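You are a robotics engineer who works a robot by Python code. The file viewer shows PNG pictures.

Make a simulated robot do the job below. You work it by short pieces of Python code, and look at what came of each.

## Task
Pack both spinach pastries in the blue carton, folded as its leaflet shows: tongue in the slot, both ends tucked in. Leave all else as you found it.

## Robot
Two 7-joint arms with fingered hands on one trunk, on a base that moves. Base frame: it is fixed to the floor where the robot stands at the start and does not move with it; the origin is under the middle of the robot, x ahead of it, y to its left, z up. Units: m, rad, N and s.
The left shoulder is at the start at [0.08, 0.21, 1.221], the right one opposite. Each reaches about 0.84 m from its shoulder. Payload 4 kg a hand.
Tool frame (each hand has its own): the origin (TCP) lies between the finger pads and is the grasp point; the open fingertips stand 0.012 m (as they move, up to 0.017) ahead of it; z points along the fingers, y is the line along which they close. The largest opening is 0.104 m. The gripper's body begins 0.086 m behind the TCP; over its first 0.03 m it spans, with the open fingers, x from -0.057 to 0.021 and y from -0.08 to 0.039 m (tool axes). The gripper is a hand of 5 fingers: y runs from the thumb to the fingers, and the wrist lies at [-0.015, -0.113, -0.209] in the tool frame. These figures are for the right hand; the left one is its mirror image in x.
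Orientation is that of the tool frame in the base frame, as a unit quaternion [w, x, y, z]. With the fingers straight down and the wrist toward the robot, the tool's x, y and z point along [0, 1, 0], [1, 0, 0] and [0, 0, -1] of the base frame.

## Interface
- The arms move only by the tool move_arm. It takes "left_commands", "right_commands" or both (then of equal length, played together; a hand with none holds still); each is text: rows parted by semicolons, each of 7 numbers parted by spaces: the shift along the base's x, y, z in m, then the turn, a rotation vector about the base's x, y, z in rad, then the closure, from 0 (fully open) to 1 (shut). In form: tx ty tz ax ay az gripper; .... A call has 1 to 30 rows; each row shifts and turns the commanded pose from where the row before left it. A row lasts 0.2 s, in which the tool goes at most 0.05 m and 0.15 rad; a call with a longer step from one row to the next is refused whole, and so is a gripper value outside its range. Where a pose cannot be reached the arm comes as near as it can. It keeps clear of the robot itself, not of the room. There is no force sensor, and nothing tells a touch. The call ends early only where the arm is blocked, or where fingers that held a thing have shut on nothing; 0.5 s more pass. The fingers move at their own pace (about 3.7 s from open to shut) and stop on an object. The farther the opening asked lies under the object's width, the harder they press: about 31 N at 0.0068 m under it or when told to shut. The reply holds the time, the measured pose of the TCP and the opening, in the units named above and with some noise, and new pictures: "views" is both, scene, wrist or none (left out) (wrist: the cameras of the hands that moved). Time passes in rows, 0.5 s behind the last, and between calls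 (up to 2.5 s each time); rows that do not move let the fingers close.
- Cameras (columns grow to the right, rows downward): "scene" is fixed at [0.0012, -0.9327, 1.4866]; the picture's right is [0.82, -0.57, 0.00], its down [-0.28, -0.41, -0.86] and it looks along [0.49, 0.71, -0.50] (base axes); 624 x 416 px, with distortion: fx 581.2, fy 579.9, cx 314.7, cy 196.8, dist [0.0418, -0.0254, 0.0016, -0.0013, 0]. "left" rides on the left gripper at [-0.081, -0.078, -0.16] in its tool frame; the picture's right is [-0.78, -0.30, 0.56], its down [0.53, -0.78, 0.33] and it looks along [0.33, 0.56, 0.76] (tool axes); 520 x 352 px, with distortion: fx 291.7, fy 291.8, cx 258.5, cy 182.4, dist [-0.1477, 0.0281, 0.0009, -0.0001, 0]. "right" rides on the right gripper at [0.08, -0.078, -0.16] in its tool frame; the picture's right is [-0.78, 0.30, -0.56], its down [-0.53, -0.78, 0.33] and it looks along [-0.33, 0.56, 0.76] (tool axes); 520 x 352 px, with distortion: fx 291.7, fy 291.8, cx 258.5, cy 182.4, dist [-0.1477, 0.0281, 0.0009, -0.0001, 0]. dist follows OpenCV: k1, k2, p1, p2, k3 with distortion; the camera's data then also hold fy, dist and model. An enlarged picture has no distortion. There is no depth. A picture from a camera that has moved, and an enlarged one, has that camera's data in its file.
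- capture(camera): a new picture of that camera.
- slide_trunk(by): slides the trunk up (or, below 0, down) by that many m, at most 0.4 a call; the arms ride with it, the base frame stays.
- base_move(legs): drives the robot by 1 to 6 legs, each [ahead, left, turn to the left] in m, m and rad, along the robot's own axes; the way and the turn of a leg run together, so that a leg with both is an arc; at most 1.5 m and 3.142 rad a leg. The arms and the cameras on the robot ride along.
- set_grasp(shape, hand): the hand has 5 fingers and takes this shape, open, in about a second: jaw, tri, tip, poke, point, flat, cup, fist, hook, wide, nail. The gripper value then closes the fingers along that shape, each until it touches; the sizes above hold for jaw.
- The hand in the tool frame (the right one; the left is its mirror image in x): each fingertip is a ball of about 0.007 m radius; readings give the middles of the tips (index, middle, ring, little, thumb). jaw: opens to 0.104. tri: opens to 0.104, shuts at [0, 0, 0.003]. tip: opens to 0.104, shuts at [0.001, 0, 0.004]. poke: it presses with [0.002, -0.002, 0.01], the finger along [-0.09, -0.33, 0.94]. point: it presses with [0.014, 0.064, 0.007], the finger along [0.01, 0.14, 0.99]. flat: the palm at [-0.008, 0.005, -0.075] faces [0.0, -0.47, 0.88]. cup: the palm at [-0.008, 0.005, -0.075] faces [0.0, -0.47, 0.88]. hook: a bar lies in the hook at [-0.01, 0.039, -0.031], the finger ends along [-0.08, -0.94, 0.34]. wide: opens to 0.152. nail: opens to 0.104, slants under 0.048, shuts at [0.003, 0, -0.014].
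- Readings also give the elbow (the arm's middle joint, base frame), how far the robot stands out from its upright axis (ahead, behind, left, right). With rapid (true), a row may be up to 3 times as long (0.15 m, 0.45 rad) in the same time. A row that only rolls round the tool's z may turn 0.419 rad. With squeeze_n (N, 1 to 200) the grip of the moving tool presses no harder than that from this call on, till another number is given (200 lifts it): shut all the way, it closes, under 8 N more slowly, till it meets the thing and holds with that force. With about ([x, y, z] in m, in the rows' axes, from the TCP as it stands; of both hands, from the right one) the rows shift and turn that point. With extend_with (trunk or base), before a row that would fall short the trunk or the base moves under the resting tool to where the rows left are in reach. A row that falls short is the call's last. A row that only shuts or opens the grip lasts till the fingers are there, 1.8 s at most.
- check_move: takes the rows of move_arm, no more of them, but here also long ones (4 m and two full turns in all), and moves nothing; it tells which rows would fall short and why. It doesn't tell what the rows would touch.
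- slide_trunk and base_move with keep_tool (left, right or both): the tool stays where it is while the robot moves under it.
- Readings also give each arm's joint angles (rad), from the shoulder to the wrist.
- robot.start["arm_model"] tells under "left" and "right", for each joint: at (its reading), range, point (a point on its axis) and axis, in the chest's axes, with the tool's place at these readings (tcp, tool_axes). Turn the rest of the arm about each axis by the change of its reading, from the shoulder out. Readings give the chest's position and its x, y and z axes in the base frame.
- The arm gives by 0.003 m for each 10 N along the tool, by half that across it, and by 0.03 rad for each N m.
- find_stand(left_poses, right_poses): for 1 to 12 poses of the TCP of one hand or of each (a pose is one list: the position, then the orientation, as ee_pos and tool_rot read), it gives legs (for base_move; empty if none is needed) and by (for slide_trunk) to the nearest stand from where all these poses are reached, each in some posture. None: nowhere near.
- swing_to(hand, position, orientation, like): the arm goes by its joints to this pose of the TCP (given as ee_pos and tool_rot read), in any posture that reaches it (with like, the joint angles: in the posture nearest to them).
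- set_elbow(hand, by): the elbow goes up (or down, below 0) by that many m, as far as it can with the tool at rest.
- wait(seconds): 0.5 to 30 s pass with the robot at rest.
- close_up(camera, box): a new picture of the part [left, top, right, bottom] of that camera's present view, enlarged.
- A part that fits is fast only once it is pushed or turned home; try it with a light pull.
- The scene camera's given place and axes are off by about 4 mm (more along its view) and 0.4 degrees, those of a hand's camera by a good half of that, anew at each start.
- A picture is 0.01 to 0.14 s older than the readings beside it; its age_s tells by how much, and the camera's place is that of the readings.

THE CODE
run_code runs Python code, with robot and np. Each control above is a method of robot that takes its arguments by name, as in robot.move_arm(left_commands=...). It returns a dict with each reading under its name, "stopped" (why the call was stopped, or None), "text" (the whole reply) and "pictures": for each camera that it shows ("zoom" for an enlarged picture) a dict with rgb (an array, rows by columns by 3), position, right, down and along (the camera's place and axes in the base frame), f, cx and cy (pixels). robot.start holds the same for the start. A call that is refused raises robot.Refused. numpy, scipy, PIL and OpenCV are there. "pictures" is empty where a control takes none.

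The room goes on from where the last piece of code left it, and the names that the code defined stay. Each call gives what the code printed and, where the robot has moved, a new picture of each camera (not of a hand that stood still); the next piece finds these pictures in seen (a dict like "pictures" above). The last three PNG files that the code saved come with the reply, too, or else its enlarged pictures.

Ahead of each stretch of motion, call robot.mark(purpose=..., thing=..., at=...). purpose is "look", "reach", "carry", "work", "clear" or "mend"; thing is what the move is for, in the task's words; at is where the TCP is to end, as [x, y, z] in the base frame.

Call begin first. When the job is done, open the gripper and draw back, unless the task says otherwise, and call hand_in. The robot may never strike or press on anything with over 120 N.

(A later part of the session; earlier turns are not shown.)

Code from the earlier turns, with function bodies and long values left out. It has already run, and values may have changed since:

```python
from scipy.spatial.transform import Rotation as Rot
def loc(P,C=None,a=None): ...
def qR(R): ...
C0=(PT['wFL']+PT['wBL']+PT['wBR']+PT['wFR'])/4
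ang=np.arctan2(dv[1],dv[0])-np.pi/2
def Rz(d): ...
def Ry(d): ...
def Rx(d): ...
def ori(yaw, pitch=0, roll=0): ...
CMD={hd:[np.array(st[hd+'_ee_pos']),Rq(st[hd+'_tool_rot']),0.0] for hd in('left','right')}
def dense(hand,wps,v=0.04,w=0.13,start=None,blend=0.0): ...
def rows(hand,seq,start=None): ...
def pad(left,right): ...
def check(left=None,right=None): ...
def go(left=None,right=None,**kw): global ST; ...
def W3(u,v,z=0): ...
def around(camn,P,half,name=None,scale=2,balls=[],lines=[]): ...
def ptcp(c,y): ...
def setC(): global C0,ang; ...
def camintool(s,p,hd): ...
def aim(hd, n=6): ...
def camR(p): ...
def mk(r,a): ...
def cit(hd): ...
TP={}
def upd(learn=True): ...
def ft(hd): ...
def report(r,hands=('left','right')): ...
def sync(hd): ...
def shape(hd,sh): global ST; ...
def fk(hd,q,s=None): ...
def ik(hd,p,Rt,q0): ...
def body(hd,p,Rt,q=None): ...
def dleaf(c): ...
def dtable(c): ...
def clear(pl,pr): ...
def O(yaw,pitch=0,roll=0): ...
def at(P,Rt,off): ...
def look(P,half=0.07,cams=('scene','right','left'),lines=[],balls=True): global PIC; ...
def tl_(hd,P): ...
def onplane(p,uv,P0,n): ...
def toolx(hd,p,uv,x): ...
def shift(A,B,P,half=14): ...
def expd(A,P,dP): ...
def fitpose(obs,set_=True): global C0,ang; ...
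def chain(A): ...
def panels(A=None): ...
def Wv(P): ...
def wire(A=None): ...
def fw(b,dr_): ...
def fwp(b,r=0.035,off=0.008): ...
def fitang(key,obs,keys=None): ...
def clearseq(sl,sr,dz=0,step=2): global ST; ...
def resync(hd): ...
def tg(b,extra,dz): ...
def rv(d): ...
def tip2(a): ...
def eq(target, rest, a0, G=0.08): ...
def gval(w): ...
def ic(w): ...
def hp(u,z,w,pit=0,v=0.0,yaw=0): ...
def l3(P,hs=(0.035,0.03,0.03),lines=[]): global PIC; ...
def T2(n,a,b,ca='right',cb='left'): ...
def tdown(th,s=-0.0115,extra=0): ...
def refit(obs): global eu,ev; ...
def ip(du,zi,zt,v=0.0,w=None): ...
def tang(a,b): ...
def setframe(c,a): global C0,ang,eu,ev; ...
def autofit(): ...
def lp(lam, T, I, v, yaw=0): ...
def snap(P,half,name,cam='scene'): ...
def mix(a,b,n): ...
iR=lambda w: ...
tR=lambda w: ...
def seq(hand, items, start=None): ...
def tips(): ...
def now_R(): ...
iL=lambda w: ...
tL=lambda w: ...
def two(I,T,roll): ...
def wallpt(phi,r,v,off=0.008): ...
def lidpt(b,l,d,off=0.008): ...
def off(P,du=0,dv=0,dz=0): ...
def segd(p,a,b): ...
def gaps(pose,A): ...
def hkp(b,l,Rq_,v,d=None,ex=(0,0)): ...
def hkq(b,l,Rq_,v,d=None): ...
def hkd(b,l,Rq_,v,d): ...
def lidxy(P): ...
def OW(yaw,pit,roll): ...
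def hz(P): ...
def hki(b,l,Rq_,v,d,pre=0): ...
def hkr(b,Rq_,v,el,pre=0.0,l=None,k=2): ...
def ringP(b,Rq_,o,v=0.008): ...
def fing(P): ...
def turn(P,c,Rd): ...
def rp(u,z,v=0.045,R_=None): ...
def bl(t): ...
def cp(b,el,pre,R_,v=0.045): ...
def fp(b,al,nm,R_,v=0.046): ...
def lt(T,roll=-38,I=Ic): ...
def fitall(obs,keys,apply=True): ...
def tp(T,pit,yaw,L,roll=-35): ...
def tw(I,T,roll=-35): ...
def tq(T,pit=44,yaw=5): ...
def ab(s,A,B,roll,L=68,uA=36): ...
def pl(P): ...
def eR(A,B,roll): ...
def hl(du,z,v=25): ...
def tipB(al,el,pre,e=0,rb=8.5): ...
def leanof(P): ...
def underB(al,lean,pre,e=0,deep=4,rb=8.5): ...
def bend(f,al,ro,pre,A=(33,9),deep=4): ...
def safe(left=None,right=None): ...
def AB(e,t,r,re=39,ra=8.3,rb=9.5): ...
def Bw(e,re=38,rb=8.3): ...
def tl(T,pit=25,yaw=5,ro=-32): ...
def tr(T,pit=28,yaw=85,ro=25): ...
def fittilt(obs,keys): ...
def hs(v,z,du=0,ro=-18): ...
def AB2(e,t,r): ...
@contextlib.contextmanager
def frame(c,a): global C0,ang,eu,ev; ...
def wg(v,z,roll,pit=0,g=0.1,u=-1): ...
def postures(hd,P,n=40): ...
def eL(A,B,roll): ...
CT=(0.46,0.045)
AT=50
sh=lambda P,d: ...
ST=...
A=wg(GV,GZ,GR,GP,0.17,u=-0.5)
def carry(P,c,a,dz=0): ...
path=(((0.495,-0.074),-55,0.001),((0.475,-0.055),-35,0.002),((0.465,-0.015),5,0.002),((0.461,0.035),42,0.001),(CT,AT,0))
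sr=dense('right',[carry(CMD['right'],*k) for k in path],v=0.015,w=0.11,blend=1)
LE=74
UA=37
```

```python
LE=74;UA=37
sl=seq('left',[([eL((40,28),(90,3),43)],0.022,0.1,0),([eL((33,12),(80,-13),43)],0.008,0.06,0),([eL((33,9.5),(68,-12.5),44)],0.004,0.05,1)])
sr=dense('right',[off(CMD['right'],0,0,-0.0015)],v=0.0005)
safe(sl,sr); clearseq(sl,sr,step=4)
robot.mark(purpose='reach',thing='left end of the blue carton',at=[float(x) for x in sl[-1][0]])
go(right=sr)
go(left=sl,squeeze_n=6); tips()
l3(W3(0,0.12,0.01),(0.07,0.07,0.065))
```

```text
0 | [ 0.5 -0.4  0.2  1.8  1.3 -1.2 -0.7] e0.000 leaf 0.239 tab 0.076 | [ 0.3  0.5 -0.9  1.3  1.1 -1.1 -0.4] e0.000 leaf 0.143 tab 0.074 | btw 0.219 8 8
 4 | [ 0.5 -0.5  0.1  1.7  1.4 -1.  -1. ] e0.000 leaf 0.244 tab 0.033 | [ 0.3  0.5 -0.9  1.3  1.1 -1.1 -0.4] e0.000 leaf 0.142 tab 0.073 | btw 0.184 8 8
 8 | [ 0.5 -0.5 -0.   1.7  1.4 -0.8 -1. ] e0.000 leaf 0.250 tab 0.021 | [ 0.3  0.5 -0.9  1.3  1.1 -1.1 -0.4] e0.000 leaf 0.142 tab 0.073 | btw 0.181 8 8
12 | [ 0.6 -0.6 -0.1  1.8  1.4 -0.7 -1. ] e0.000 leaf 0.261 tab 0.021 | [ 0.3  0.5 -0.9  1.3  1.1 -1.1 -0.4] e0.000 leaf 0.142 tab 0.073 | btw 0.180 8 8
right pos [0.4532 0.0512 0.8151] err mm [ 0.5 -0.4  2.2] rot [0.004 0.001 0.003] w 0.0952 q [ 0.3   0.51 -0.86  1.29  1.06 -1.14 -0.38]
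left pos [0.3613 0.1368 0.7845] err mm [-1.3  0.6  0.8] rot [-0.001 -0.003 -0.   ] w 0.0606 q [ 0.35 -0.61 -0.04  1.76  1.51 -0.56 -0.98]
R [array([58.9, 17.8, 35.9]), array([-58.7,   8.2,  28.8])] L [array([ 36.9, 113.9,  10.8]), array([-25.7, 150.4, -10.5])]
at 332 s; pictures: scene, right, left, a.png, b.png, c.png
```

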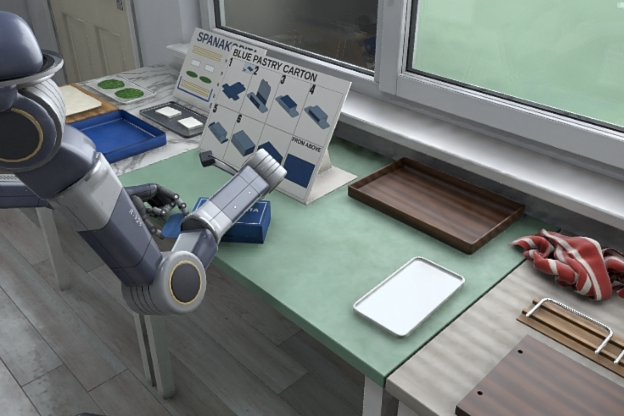

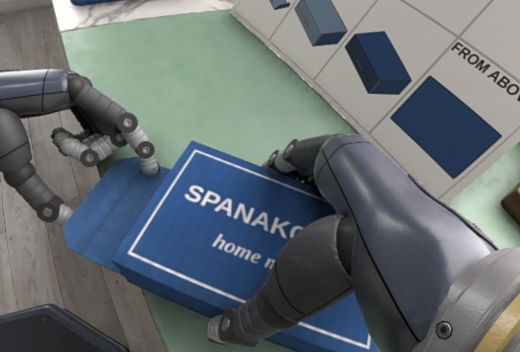

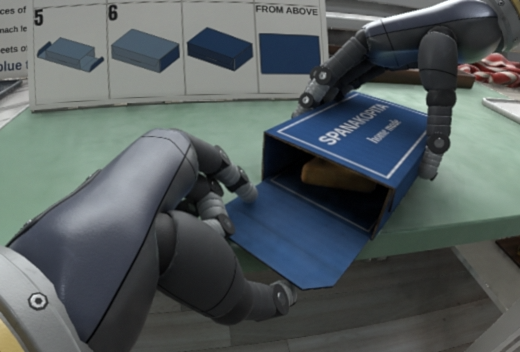

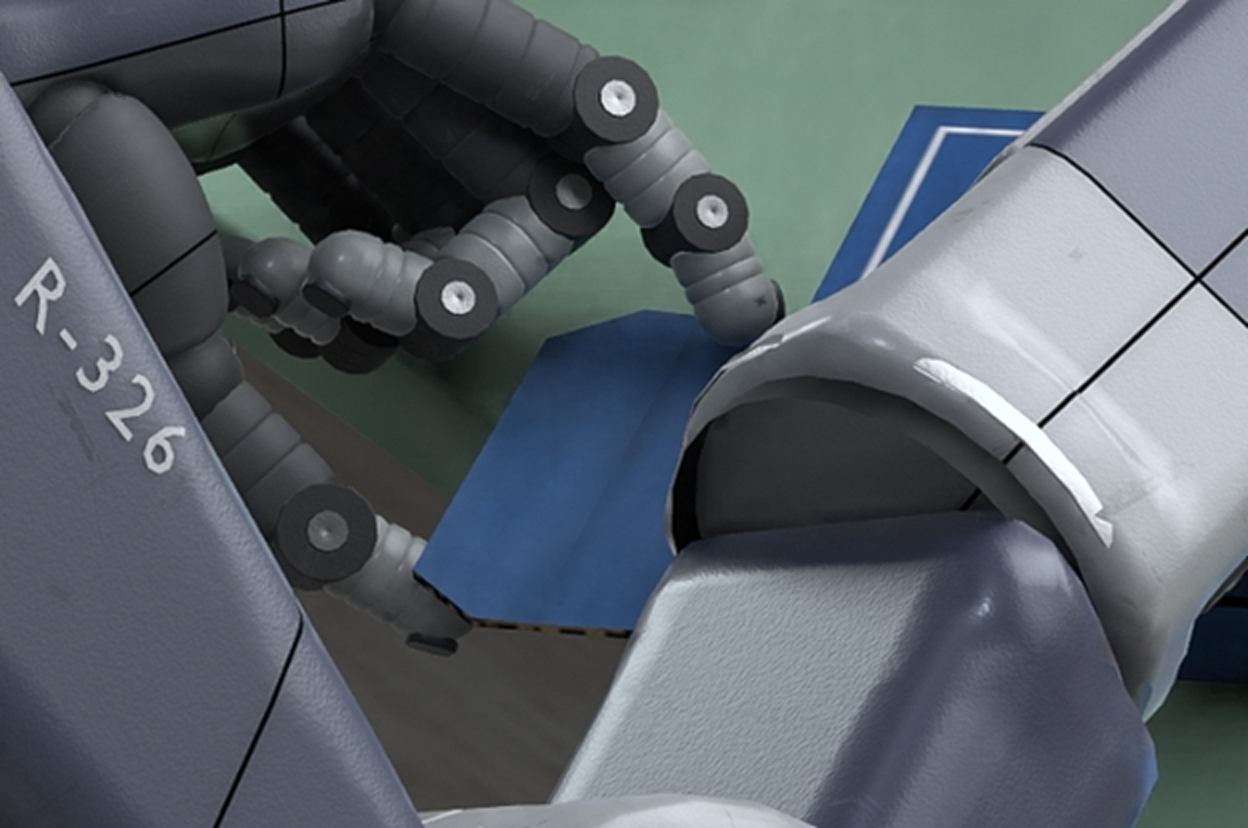

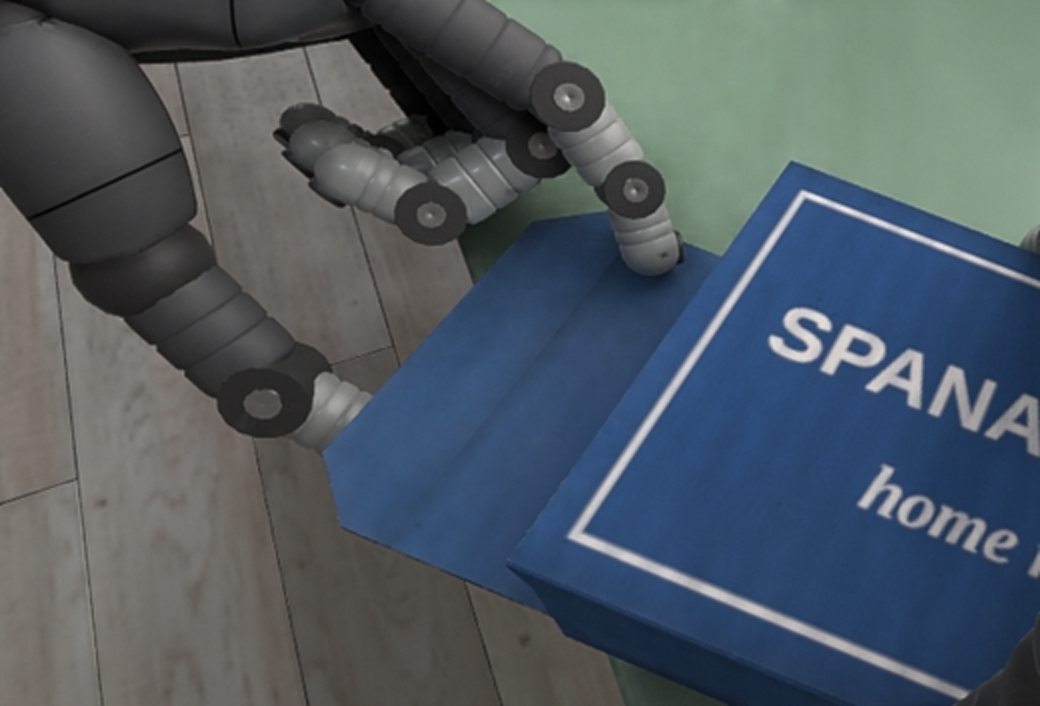

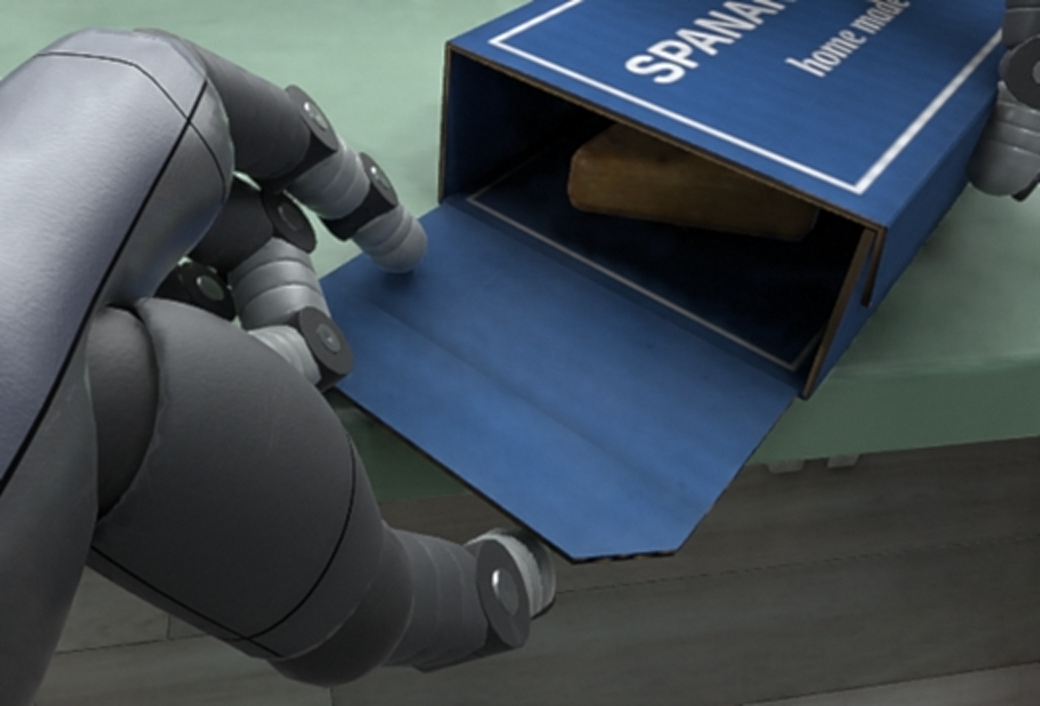

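```python
wps=[bend(eL,al,ro,pre,A=(32.5,z),deep=5.5) for al,ro,pre,z in((0,45,0,8.5),(20,44,1,8),(40,39,1.5,7.5),(58,32,2,7.5))]
sl=seq('left',[(wps,0.004,0.05,1)]); safe(sl,None)
robot.mark(purpose='work',thing='left tuck of the blue carton',at=[float(x) for x in sl[-1][0]])
go(left=sl); tips()
l3(W3(0,0.12,0.01),(0.07,0.07,0.065))
```

```text
0 45 lean 54 B [ 66.9 -12.1] curled (u,x,z) [[27.0, 77.0, 23.0], [34.0, 93.0, 15.0], [37.0, 103.0, 7.0]]
20 44 lean 49 B [65.9 -3.1] curled (u,x,z) [[28.0, 76.0, 27.0], [33.0, 92.0, 20.0], [35.0, 103.0, 13.0]]
40 39 lean 42 B [62.9  4.8] curled (u,x,z) [[27.0, 72.0, 32.0], [30.0, 89.0, 27.0], [32.0, 102.0, 21.0]]
58 32 lean 34 B [58.6 10.5] curled (u,x,z) [[25.0, 68.0, 38.0], [27.0, 85.0, 35.0], [28.0, 99.0, 31.0]]
left pos [0.3646 0.1305 0.7948] err mm [-0.1  0.9 -0. ] rot [ 0.004 -0.006 -0.002] w 0.0533 q [ 0.46 -0.57 -0.34  2.01  0.12 -0.72  0.4 ]
R [array([59.8, 18.1, 36.4]), array([-59.1,   7.2,  28.6])] L [array([ 34.3, 112.6,   9.1]), array([-27.6, 138.8,  10.2])]
at 335 s; pictures: scene, right, left, a.png, b.png, c.png
```

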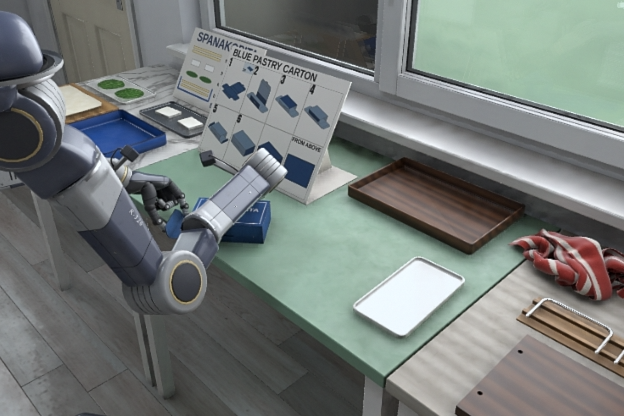

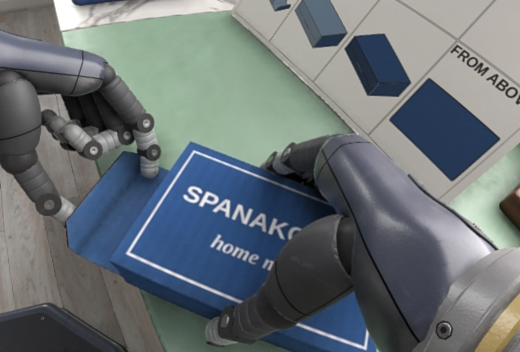

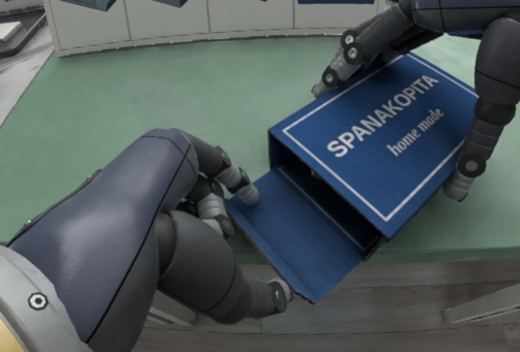

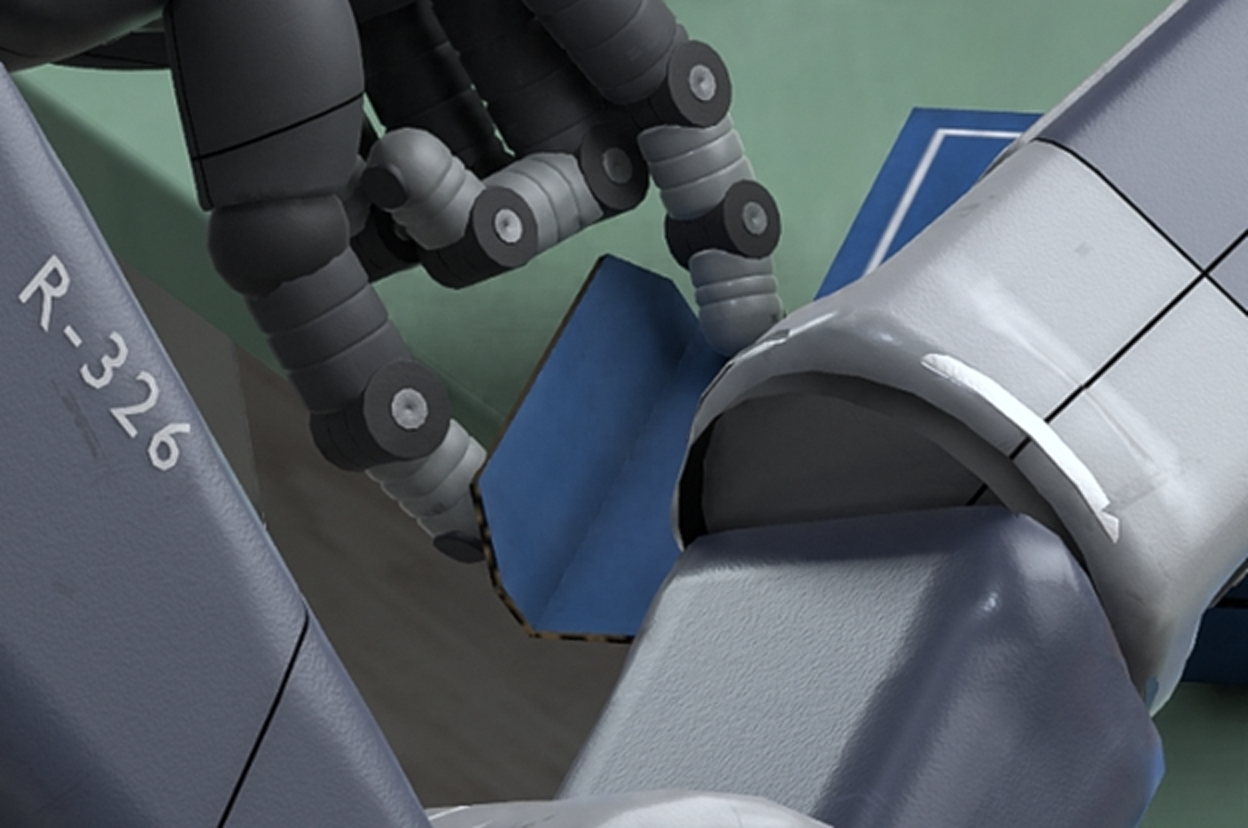

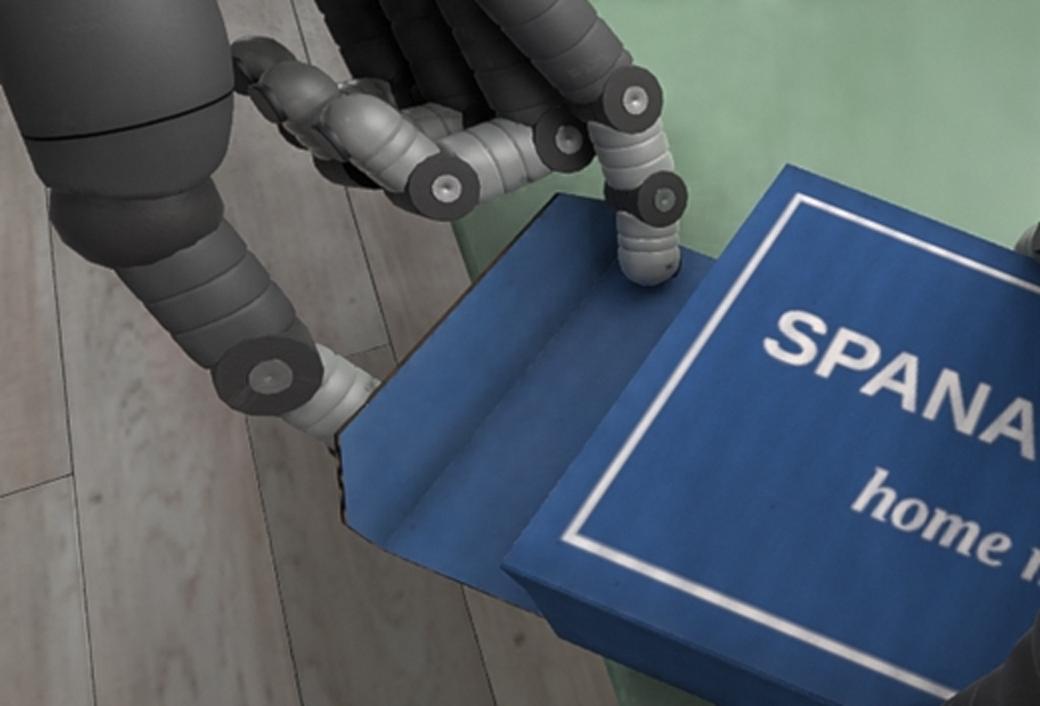

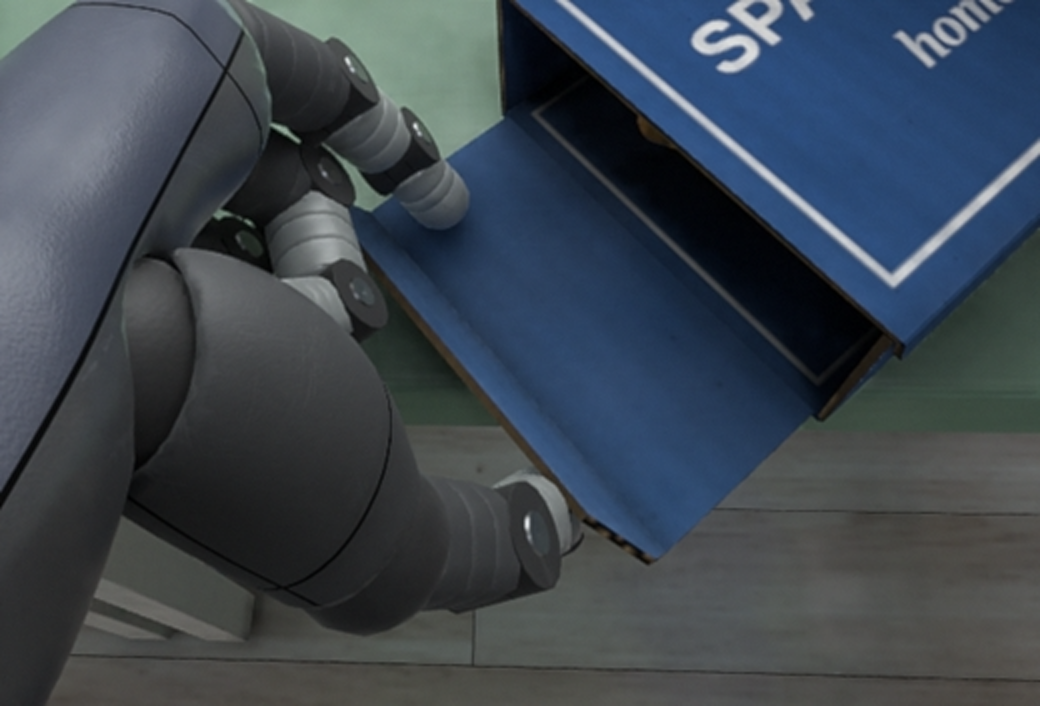

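```python
fitall([('right',(787,164),'back',1),('right',(501,567),'lid',1),('right',(337,433),'tuckL',2),('right',(556,194),'tuckL',3),('right',(344,521),'tuckL',1),('right',(385,551),'tuckL',0),
('left',(903,347),'lid',1),('left',(821,419),'front',0),('left',(503,115),'back',0),('left',(652,562),'tuckL',0),('left',(585,520),'tuckL',2)],['endL','tuckL'])
wps=[eL((x,8.5),underB(al,60,1),ro) for x,al,ro in((26,74,36),(19,88,40),(13,106,42))]
sl=seq('left',[(wps,0.004,0.05,1)]); safe(sl,None); clearseq(sl,None,step=3)
robot.mark(purpose='work',thing='left tuck of the blue carton',at=[float(x) for x in sl[-1][0]])
go(left=sl); tips()
l3(W3(0,0.11,0.015),(0.07,0.07,0.065))
```

```text
[[-0.6, 0.2], [-0.6, -1.3], [0.2, 0.4], [0.7, -0.0], [0.0, 0.6], [-0.8, -0.3], [0.4, -0.4], [-0.8, 0.3], [0.2, -0.1], [1.8, -0.8], [-0.8, 0.2]]
{'endL': -1.6, 'tuckL': 63.4}
moved (u,v) mm [0.7 2. ] turn 0.27
[0.4582 0.0465 0.7825] 49.85
 0 | [ 0.4 -0.5 -0.3  2.   0.2 -0.8  0.4] e0.000 leaf 0.251 tab 0.044 | [ 0.3  0.5 -0.9  1.3  1.1 -1.1 -0.4] e0.000 leaf 0.142 tab 0.073 | btw 0.107 0 0
 3 | [ 0.4 -0.5 -0.2  2.   0.5 -0.9  0.3] e0.000 leaf 0.239 tab 0.037 | [ 0.3  0.5 -0.9  1.3  1.1 -1.1 -0.4] e0.000 leaf 0.142 tab 0.073 | btw 0.123 0 0
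 6 | [ 0.4 -0.4 -0.2  1.9  0.5 -0.9  0.3] e0.000 leaf 0.233 tab 0.033 | [ 0.3  0.5 -0.9  1.3  1.1 -1.1 -0.4] e0.000 leaf 0.142 tab 0.073 | btw 0.125 0 0
left pos [0.377  0.1234 0.8001] err mm [-0.2  0.8  0.3] rot [ 0.001 -0.002  0.001] w 0.059 q [ 0.38 -0.44 -0.18  1.95  0.5  -0.89  0.28]
R [array([60.3, 16.3, 38.5]), array([-60.2,   6.9,  29.7])] L [array([37. , 94.1,  9.2]), array([-28.1, 129.2,  21. ])]
at 337 s; pictures: scene, left, a.png, b.png, c.png
```

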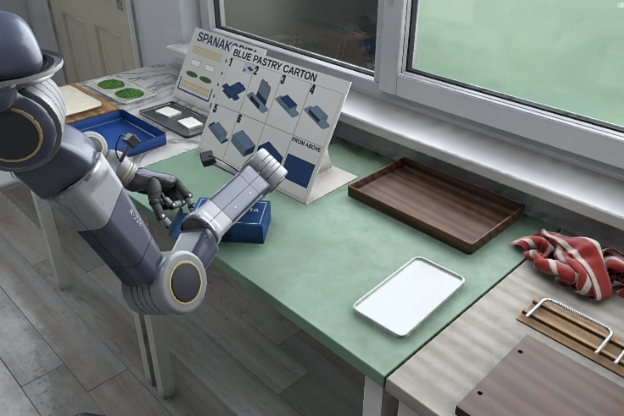

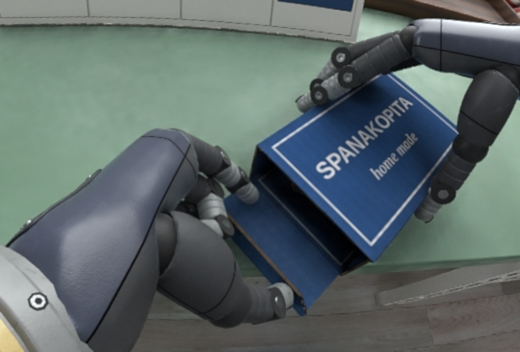

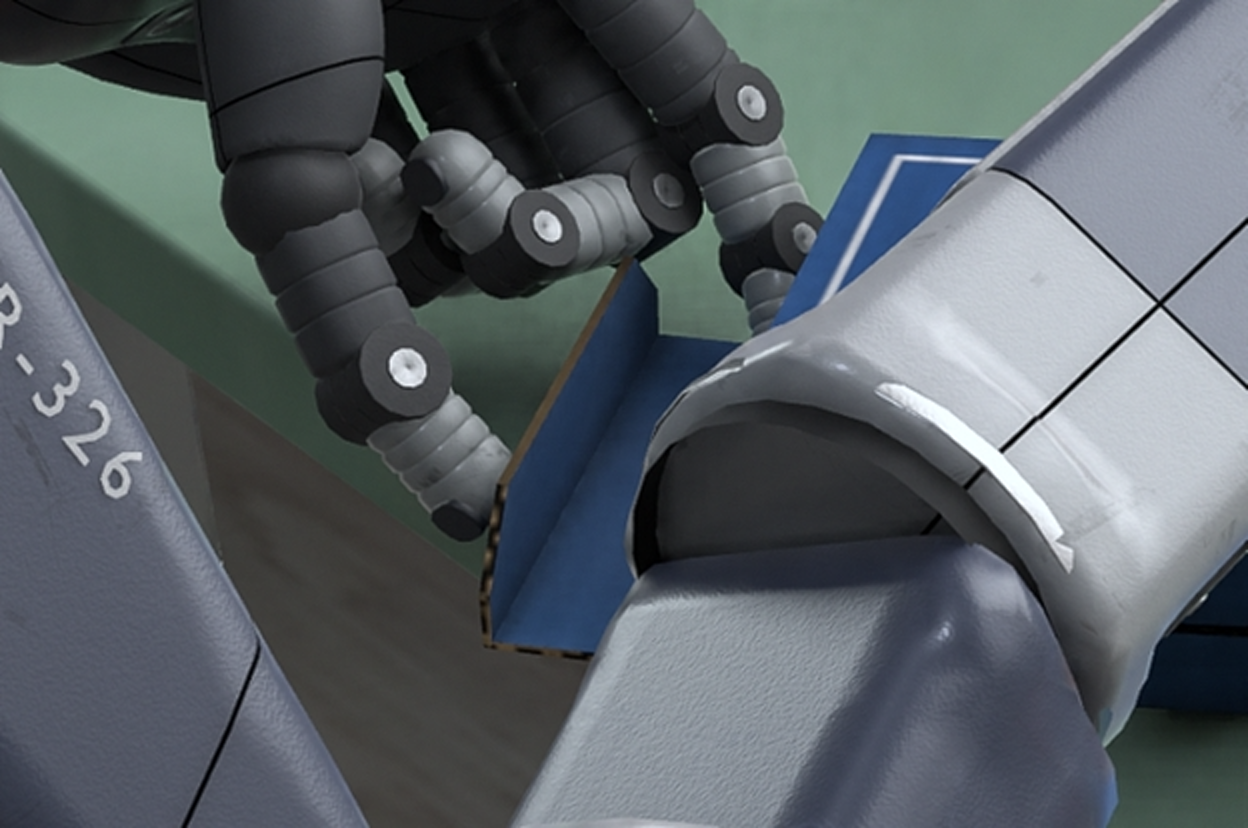

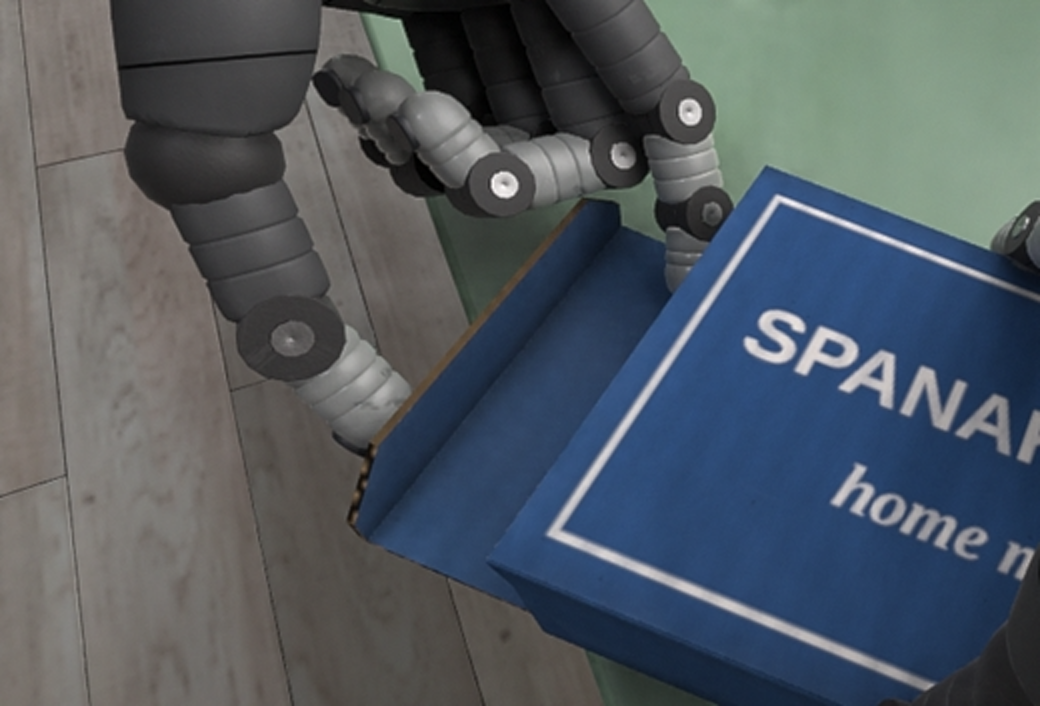

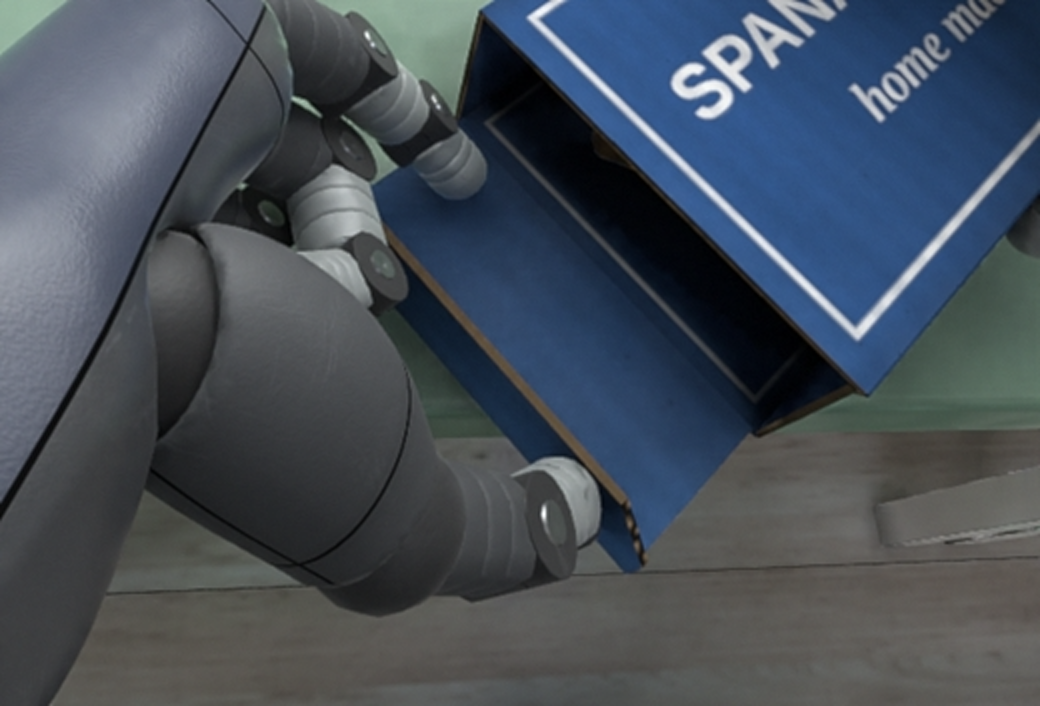

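```python
fitall([('right',(765,167),'back',1),('right',(486,561),'lid',1),('right',(368,447),'tuckL',2),('right',(585,199),'tuckL',3),('right',(351,522),'tuckL',1),('right',(367,541),'tuckL',0),
('left',(865,394),'lid',1),('left',(756,434),'front',0),('left',(481,12),'back',1),('left',(642,565),'tuckL',1),('left',(627,506),'tuckL',2)],['endL','tuckL'])
T2('back top',(765,167),(481,12));T2('lid fl',(486,561),(865,394));T2('tuck2',(368,447),(627,506))
tips(); print([(loc(p)*1000).round().tolist() for p in ft('right')],ST['right_grip_width'],(TP['right'][0]-CMD['right'][0])*1000)
```

```text
[[-0.1, -0.0], [0.5, -1.1], [1.4, -0.9], [-0.2, -0.4], [0.3, 0.1], [0.2, -0.1], [1.4, 0.5], [0.1, 0.5], [0.5, 1.2], [0.7, 0.8], [-0.8, 0.1]]
{'endL': 3.4, 'tuckL': 89.2}
moved (u,v) mm [ 0.5 -0.5] turn 0.38
[0.4589 0.0465 0.7825] 50.23
back top [0.0509 0.0795 0.0438] [0.0006, 0.0006] tool [0.0675 0.0534 0.0213]
lid fl [-0.052   0.0798  0.0437] [0.0009, 0.0009] tool [ 0.0726 -0.0493  0.0178]
tuck2 [-0.0372  0.1208  0.0261] [0.0006, 0.0006] tool [ 0.101  -0.0345  0.0522]
R [array([59.9, 16.4, 38.5]), array([-60.6,   7.8,  29.7])] L [array([37.2, 94.3,  9.2]), array([-27.7, 129.9,  21. ])]
[[60.0, 16.0, 39.0], [57.0, 2.0, 28.0], [56.0, -15.0, 24.0], [64.0, -38.0, 37.0], [-61.0, 8.0, 30.0]] 0.0966 [-0.3836 -0.3047  2.8662]
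at 337 s; pictures: none, as the robot has not moved
```

```python
print(underB(106,60,1))
sl=seq('left',[([eL((10.5,8.5),(38.5,20.5),42)],0.003,0.05,1)]); safe(sl,None)
robot.mark(purpose='work',thing='left tuck of the blue carton',at=[float(x) for x in sl[-1][0]])
go(left=sl); tips()
l3(W3(0,0.11,0.015),(0.07,0.07,0.065))
```

```text
[45.2131 20.3759]
left pos [0.3799 0.119  0.7992] err mm [-0.3  0.7 -0.7] rot [ 0.003 -0.005  0.   ] w 0.0585 q [ 0.41 -0.47 -0.25  1.96  0.41 -0.82  0.39]
R [array([60. , 16.4, 38.6]), array([-60.5,   7.9,  29.8])] L [array([36.8, 91.5,  8.3]), array([-30.4, 121.6,  19.9])]
at 338 s; pictures: scene, left, a.png, b.png, c.png
```

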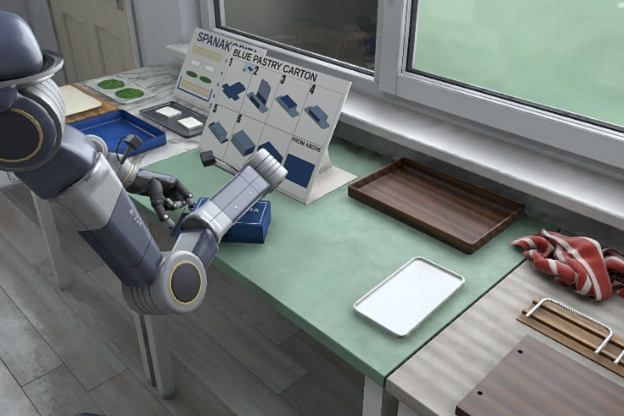

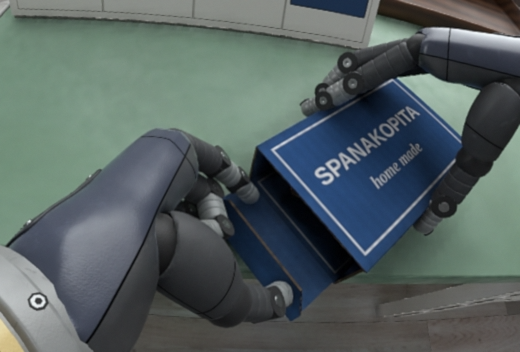

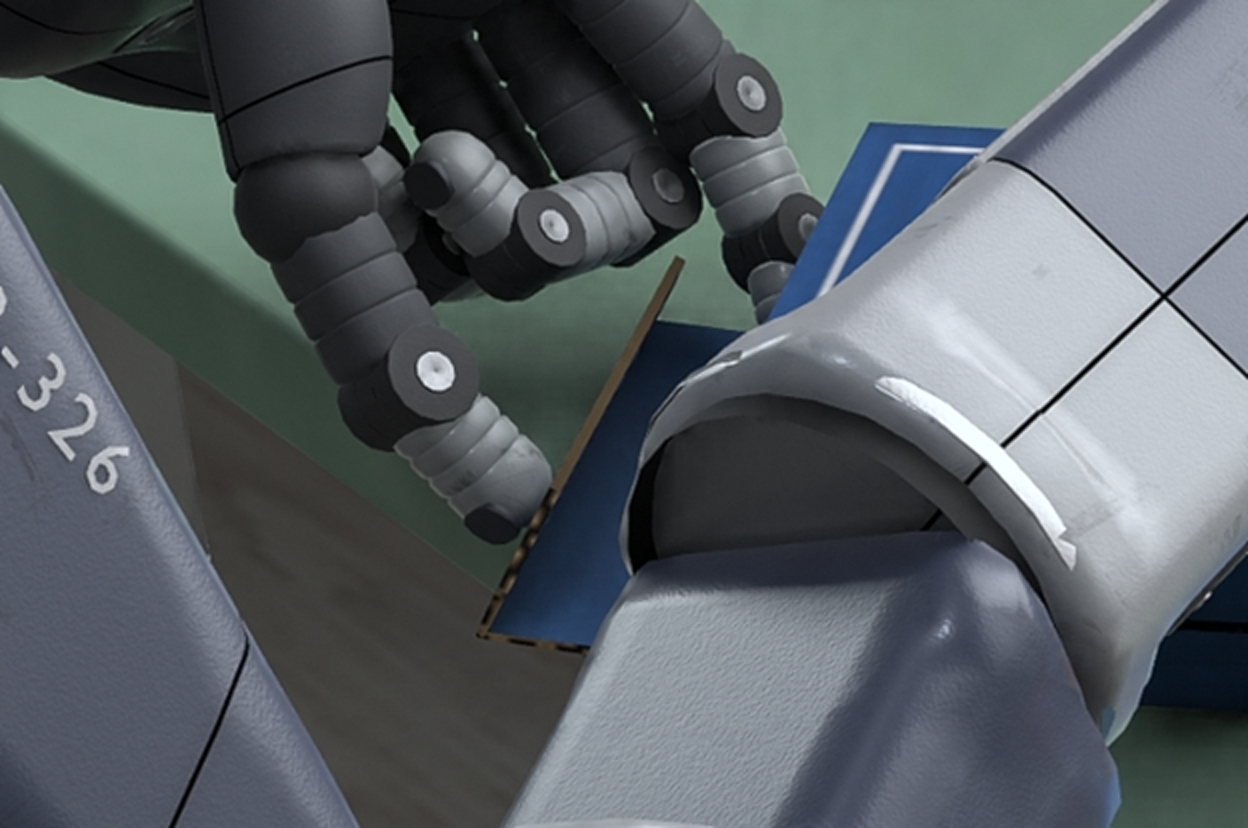

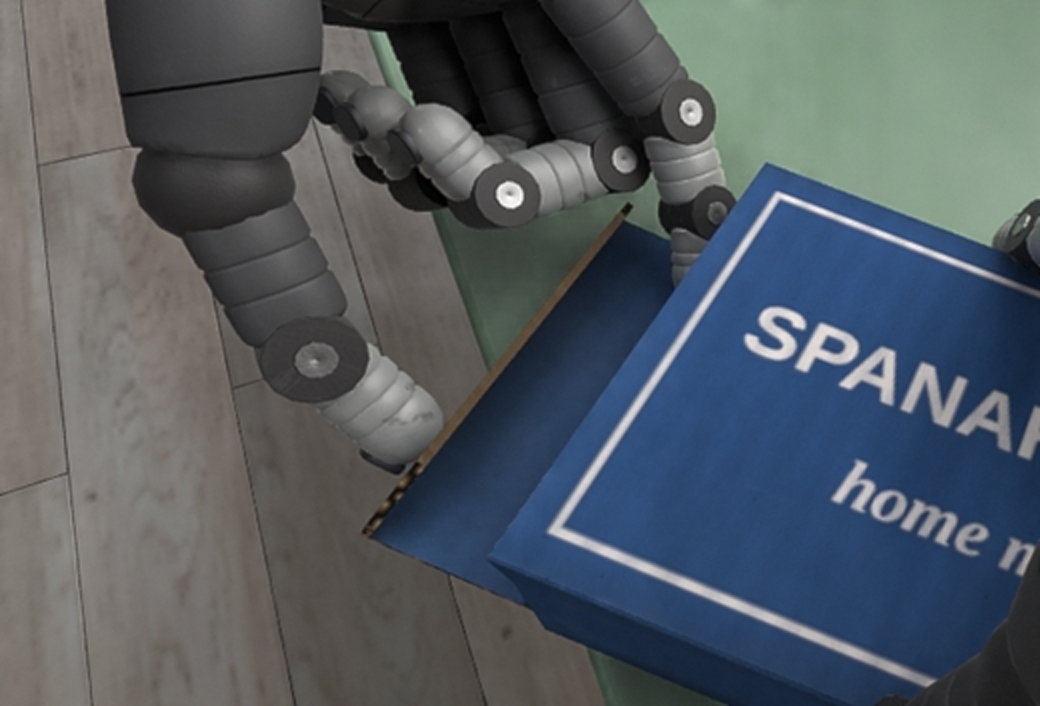

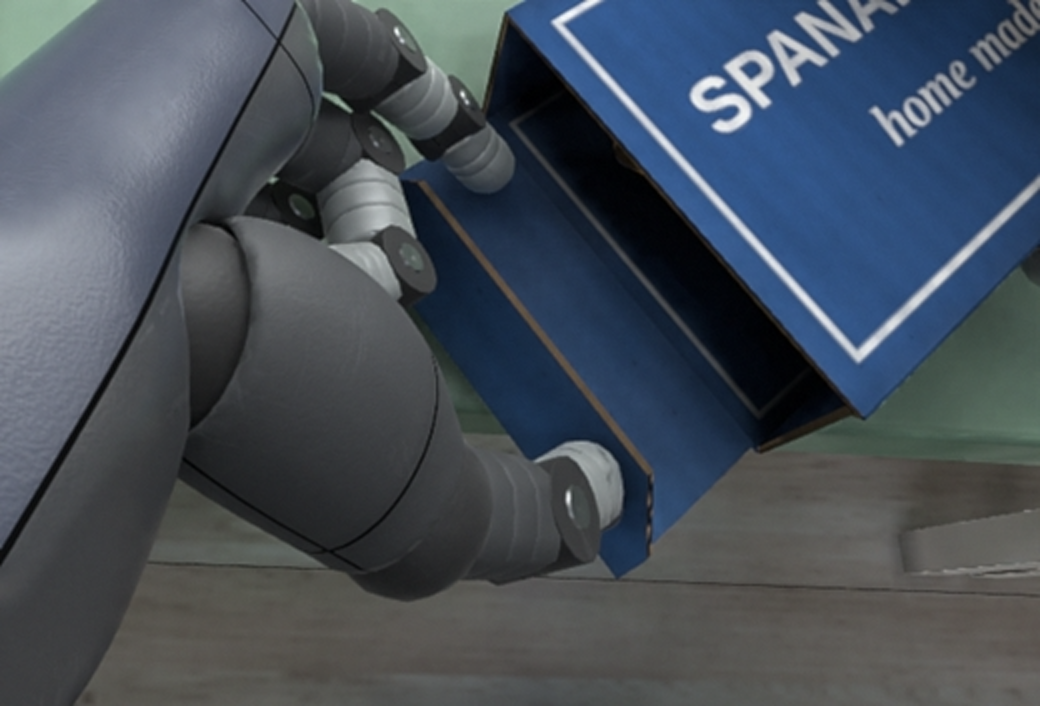

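```python
LE=78; wps=[]
for A_,B_,UA in zip(((18,24),(42,37),(66,32),(69,18)),((57,21),(73,19),(80,8),(78,-4)),(38,37,35,33)): wps.append(eL(A_,B_,41))
sl=seq('left',[(wps,0.007,0.08,0)]); safe(sl,None)
robot.mark(purpose='reach',thing='left tuck of the blue carton',at=[float(x) for x in sl[-1][0]])
go(left=sl); tips()
l3(W3(0,0.12,0.015),(0.07,0.07,0.065))
```

```text
left pos [0.3357 0.1452 0.792 ] err mm [-0.4  2.4 -0.3] rot [ 0.005 -0.006 -0.001] w 0.0656 q [ 0.26 -0.82 -0.28  1.85  0.88  0.19 -0.27]
R [array([60.2, 16.1, 39.7]), array([-60.3,   7.7,  30.3])] L [array([ 34.6, 150.9,  18.4]), array([-40.8, 160.5,  -4.6])]
at 342 s; pictures: scene, left, a.png, b.png, c.png
```

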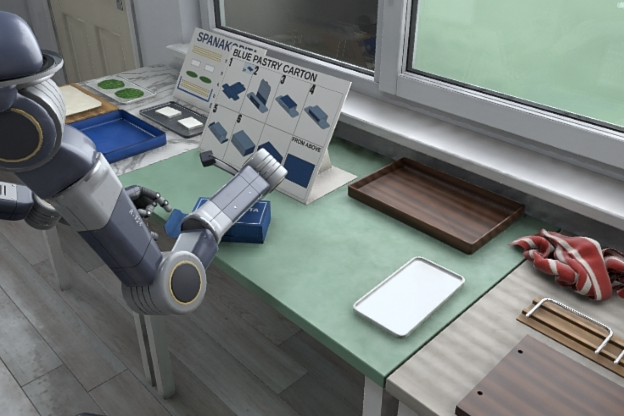

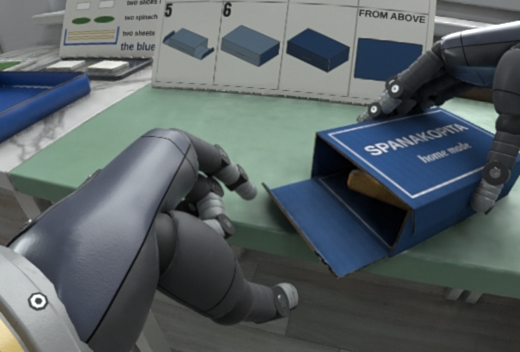

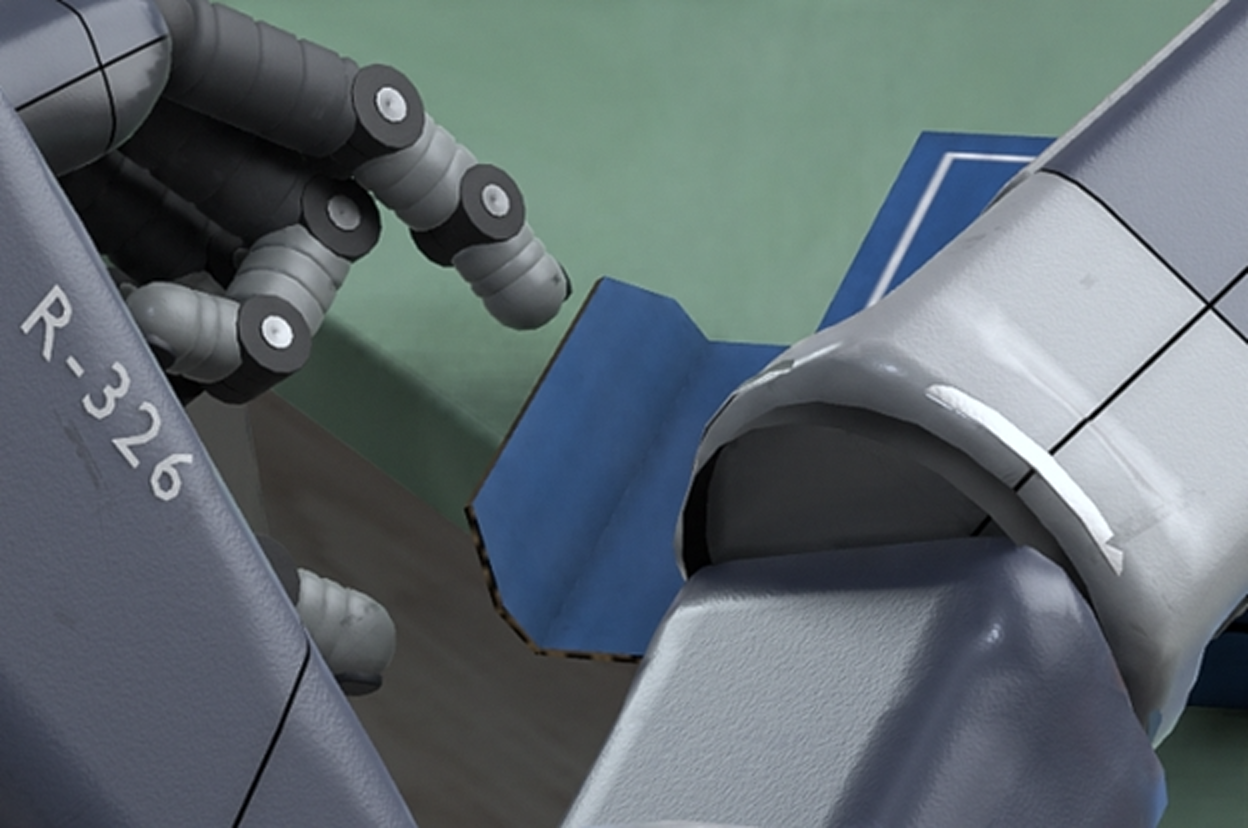

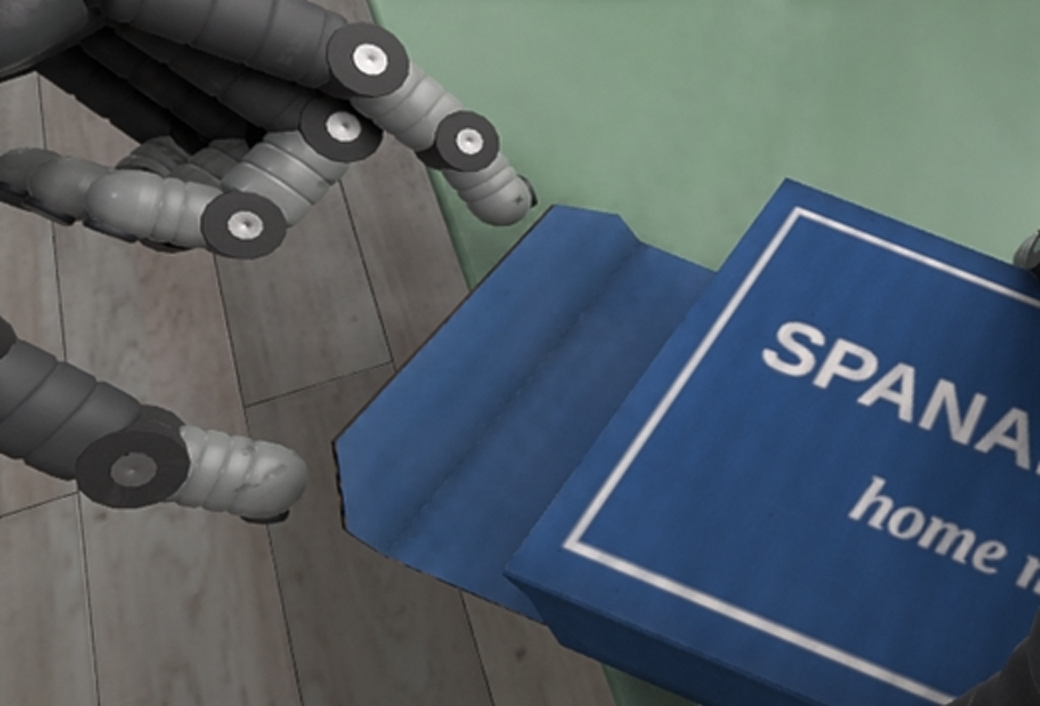

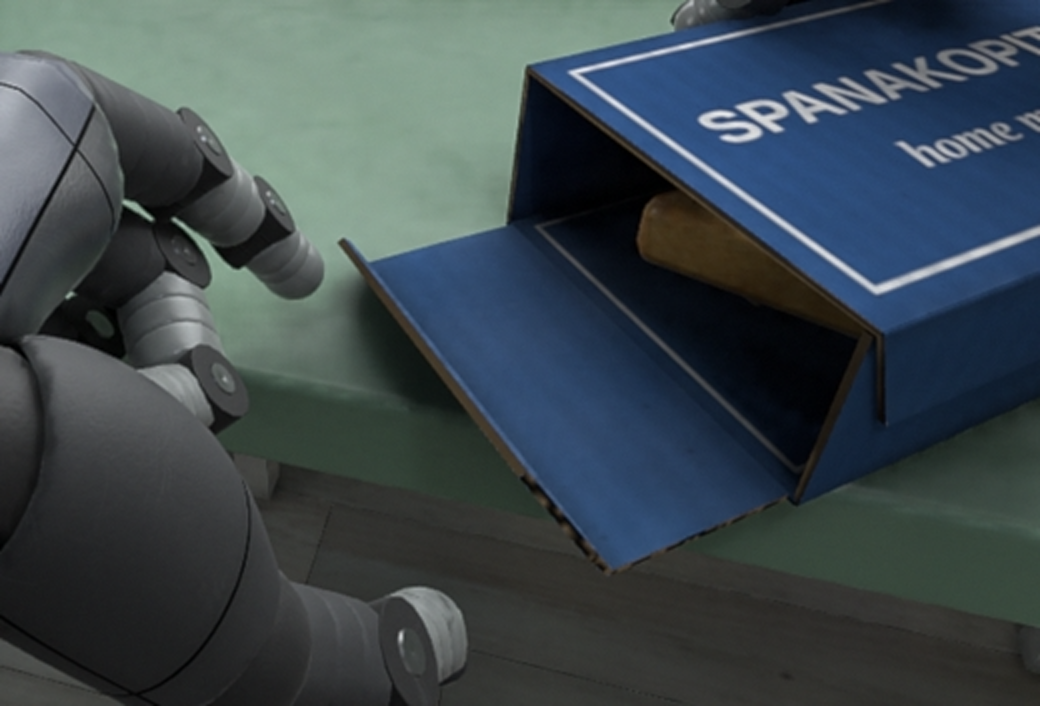

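```python
fitall([('right',(785,179),'back',1),('right',(502,572),'lid',1),('right',(333,442),'tuckL',2),('right',(552,205),'tuckL',3),('right',(343,527),'tuckL',1),('right',(620,214),'tuckL',4),
('left',(883,335),'lid',1),('left',(796,502),'front',0),('left',(528,66),'back',1),('left',(510,222),'back',0),('left',(610,572),'tuckL',0),('left',(525,476),'tuckL',2),('left',(341,241),'tuckL',3),('left',(866,336),'front',1)],['endL','tuckL','front','back'])
LE=74; UA=29
def ABo(e,t,r,o=(0,0),f=AB): a,b=f(e,t,r); return a-[1.2,0],b+o-np.array([2,0])
K=[((66,8),(74,-8)),ABo(1,52,21,(24,0)),ABo(10,64,19,(16,-2)),ABo(11,84,16,(8,-2)),ABo(12,104,13.5)]
print([np.round(k,1).tolist() for k in K])
sl=seq('left',[([eL(*k,42) for k in K],0.004,0.05,1)]); safe(sl,None)
robot.mark(purpose='work',thing='left end of the blue carton',at=[float(x) for x in sl[-1][0]])
go(left=sl); tips()
l3(W3(0,0.11,0.02),(0.07,0.07,0.065))
```

```text
[[-0.8, -0.2], [0.0, -1.3], [0.9, -1.2], [0.6, -0.7], [0.8, -0.6], [-1.0, -0.9], [1.1, 0.4], [0.1, 0.2], [1.0, 1.3], [0.2, 0.6], [0.4, 0.9], [-0.2, 0.5], [0.2, 0.6], [0.4, -0.5]]
{'endL': 0.7, 'tuckL': 55.4, 'front': 90.8, 'back': 90.0}
moved (u,v) mm [0.8 1.3] turn -0.55
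[0.4584 0.048  0.7825] 49.68
[[[66, 8], [74, -8]], [[60.6, 11.5], [67.9, -9.8]], [[53.9, 22.4], [59.3, -5.1]], [[47.4, 23.8], [51.1, -4.4]], [[41.9, 23.6], [43.0, -1.7]]]
left pos [0.3576 0.125  0.7959] err mm [-1.3  1.3 -0.4] rot [ 0.005 -0.001  0.001] w 0.0667 q [ 0.33 -0.75 -0.46  1.77  1.02  0.4  -0.46]
R [array([58.9, 15.1, 39.8]), array([-61.6,   6. ,  29.9])] L [array([ 30.1, 123. ,  23.1]), array([-42.1, 124.8,  -2.2])]
at 345 s; pictures: scene, left, a.png, b.png, c.png
```

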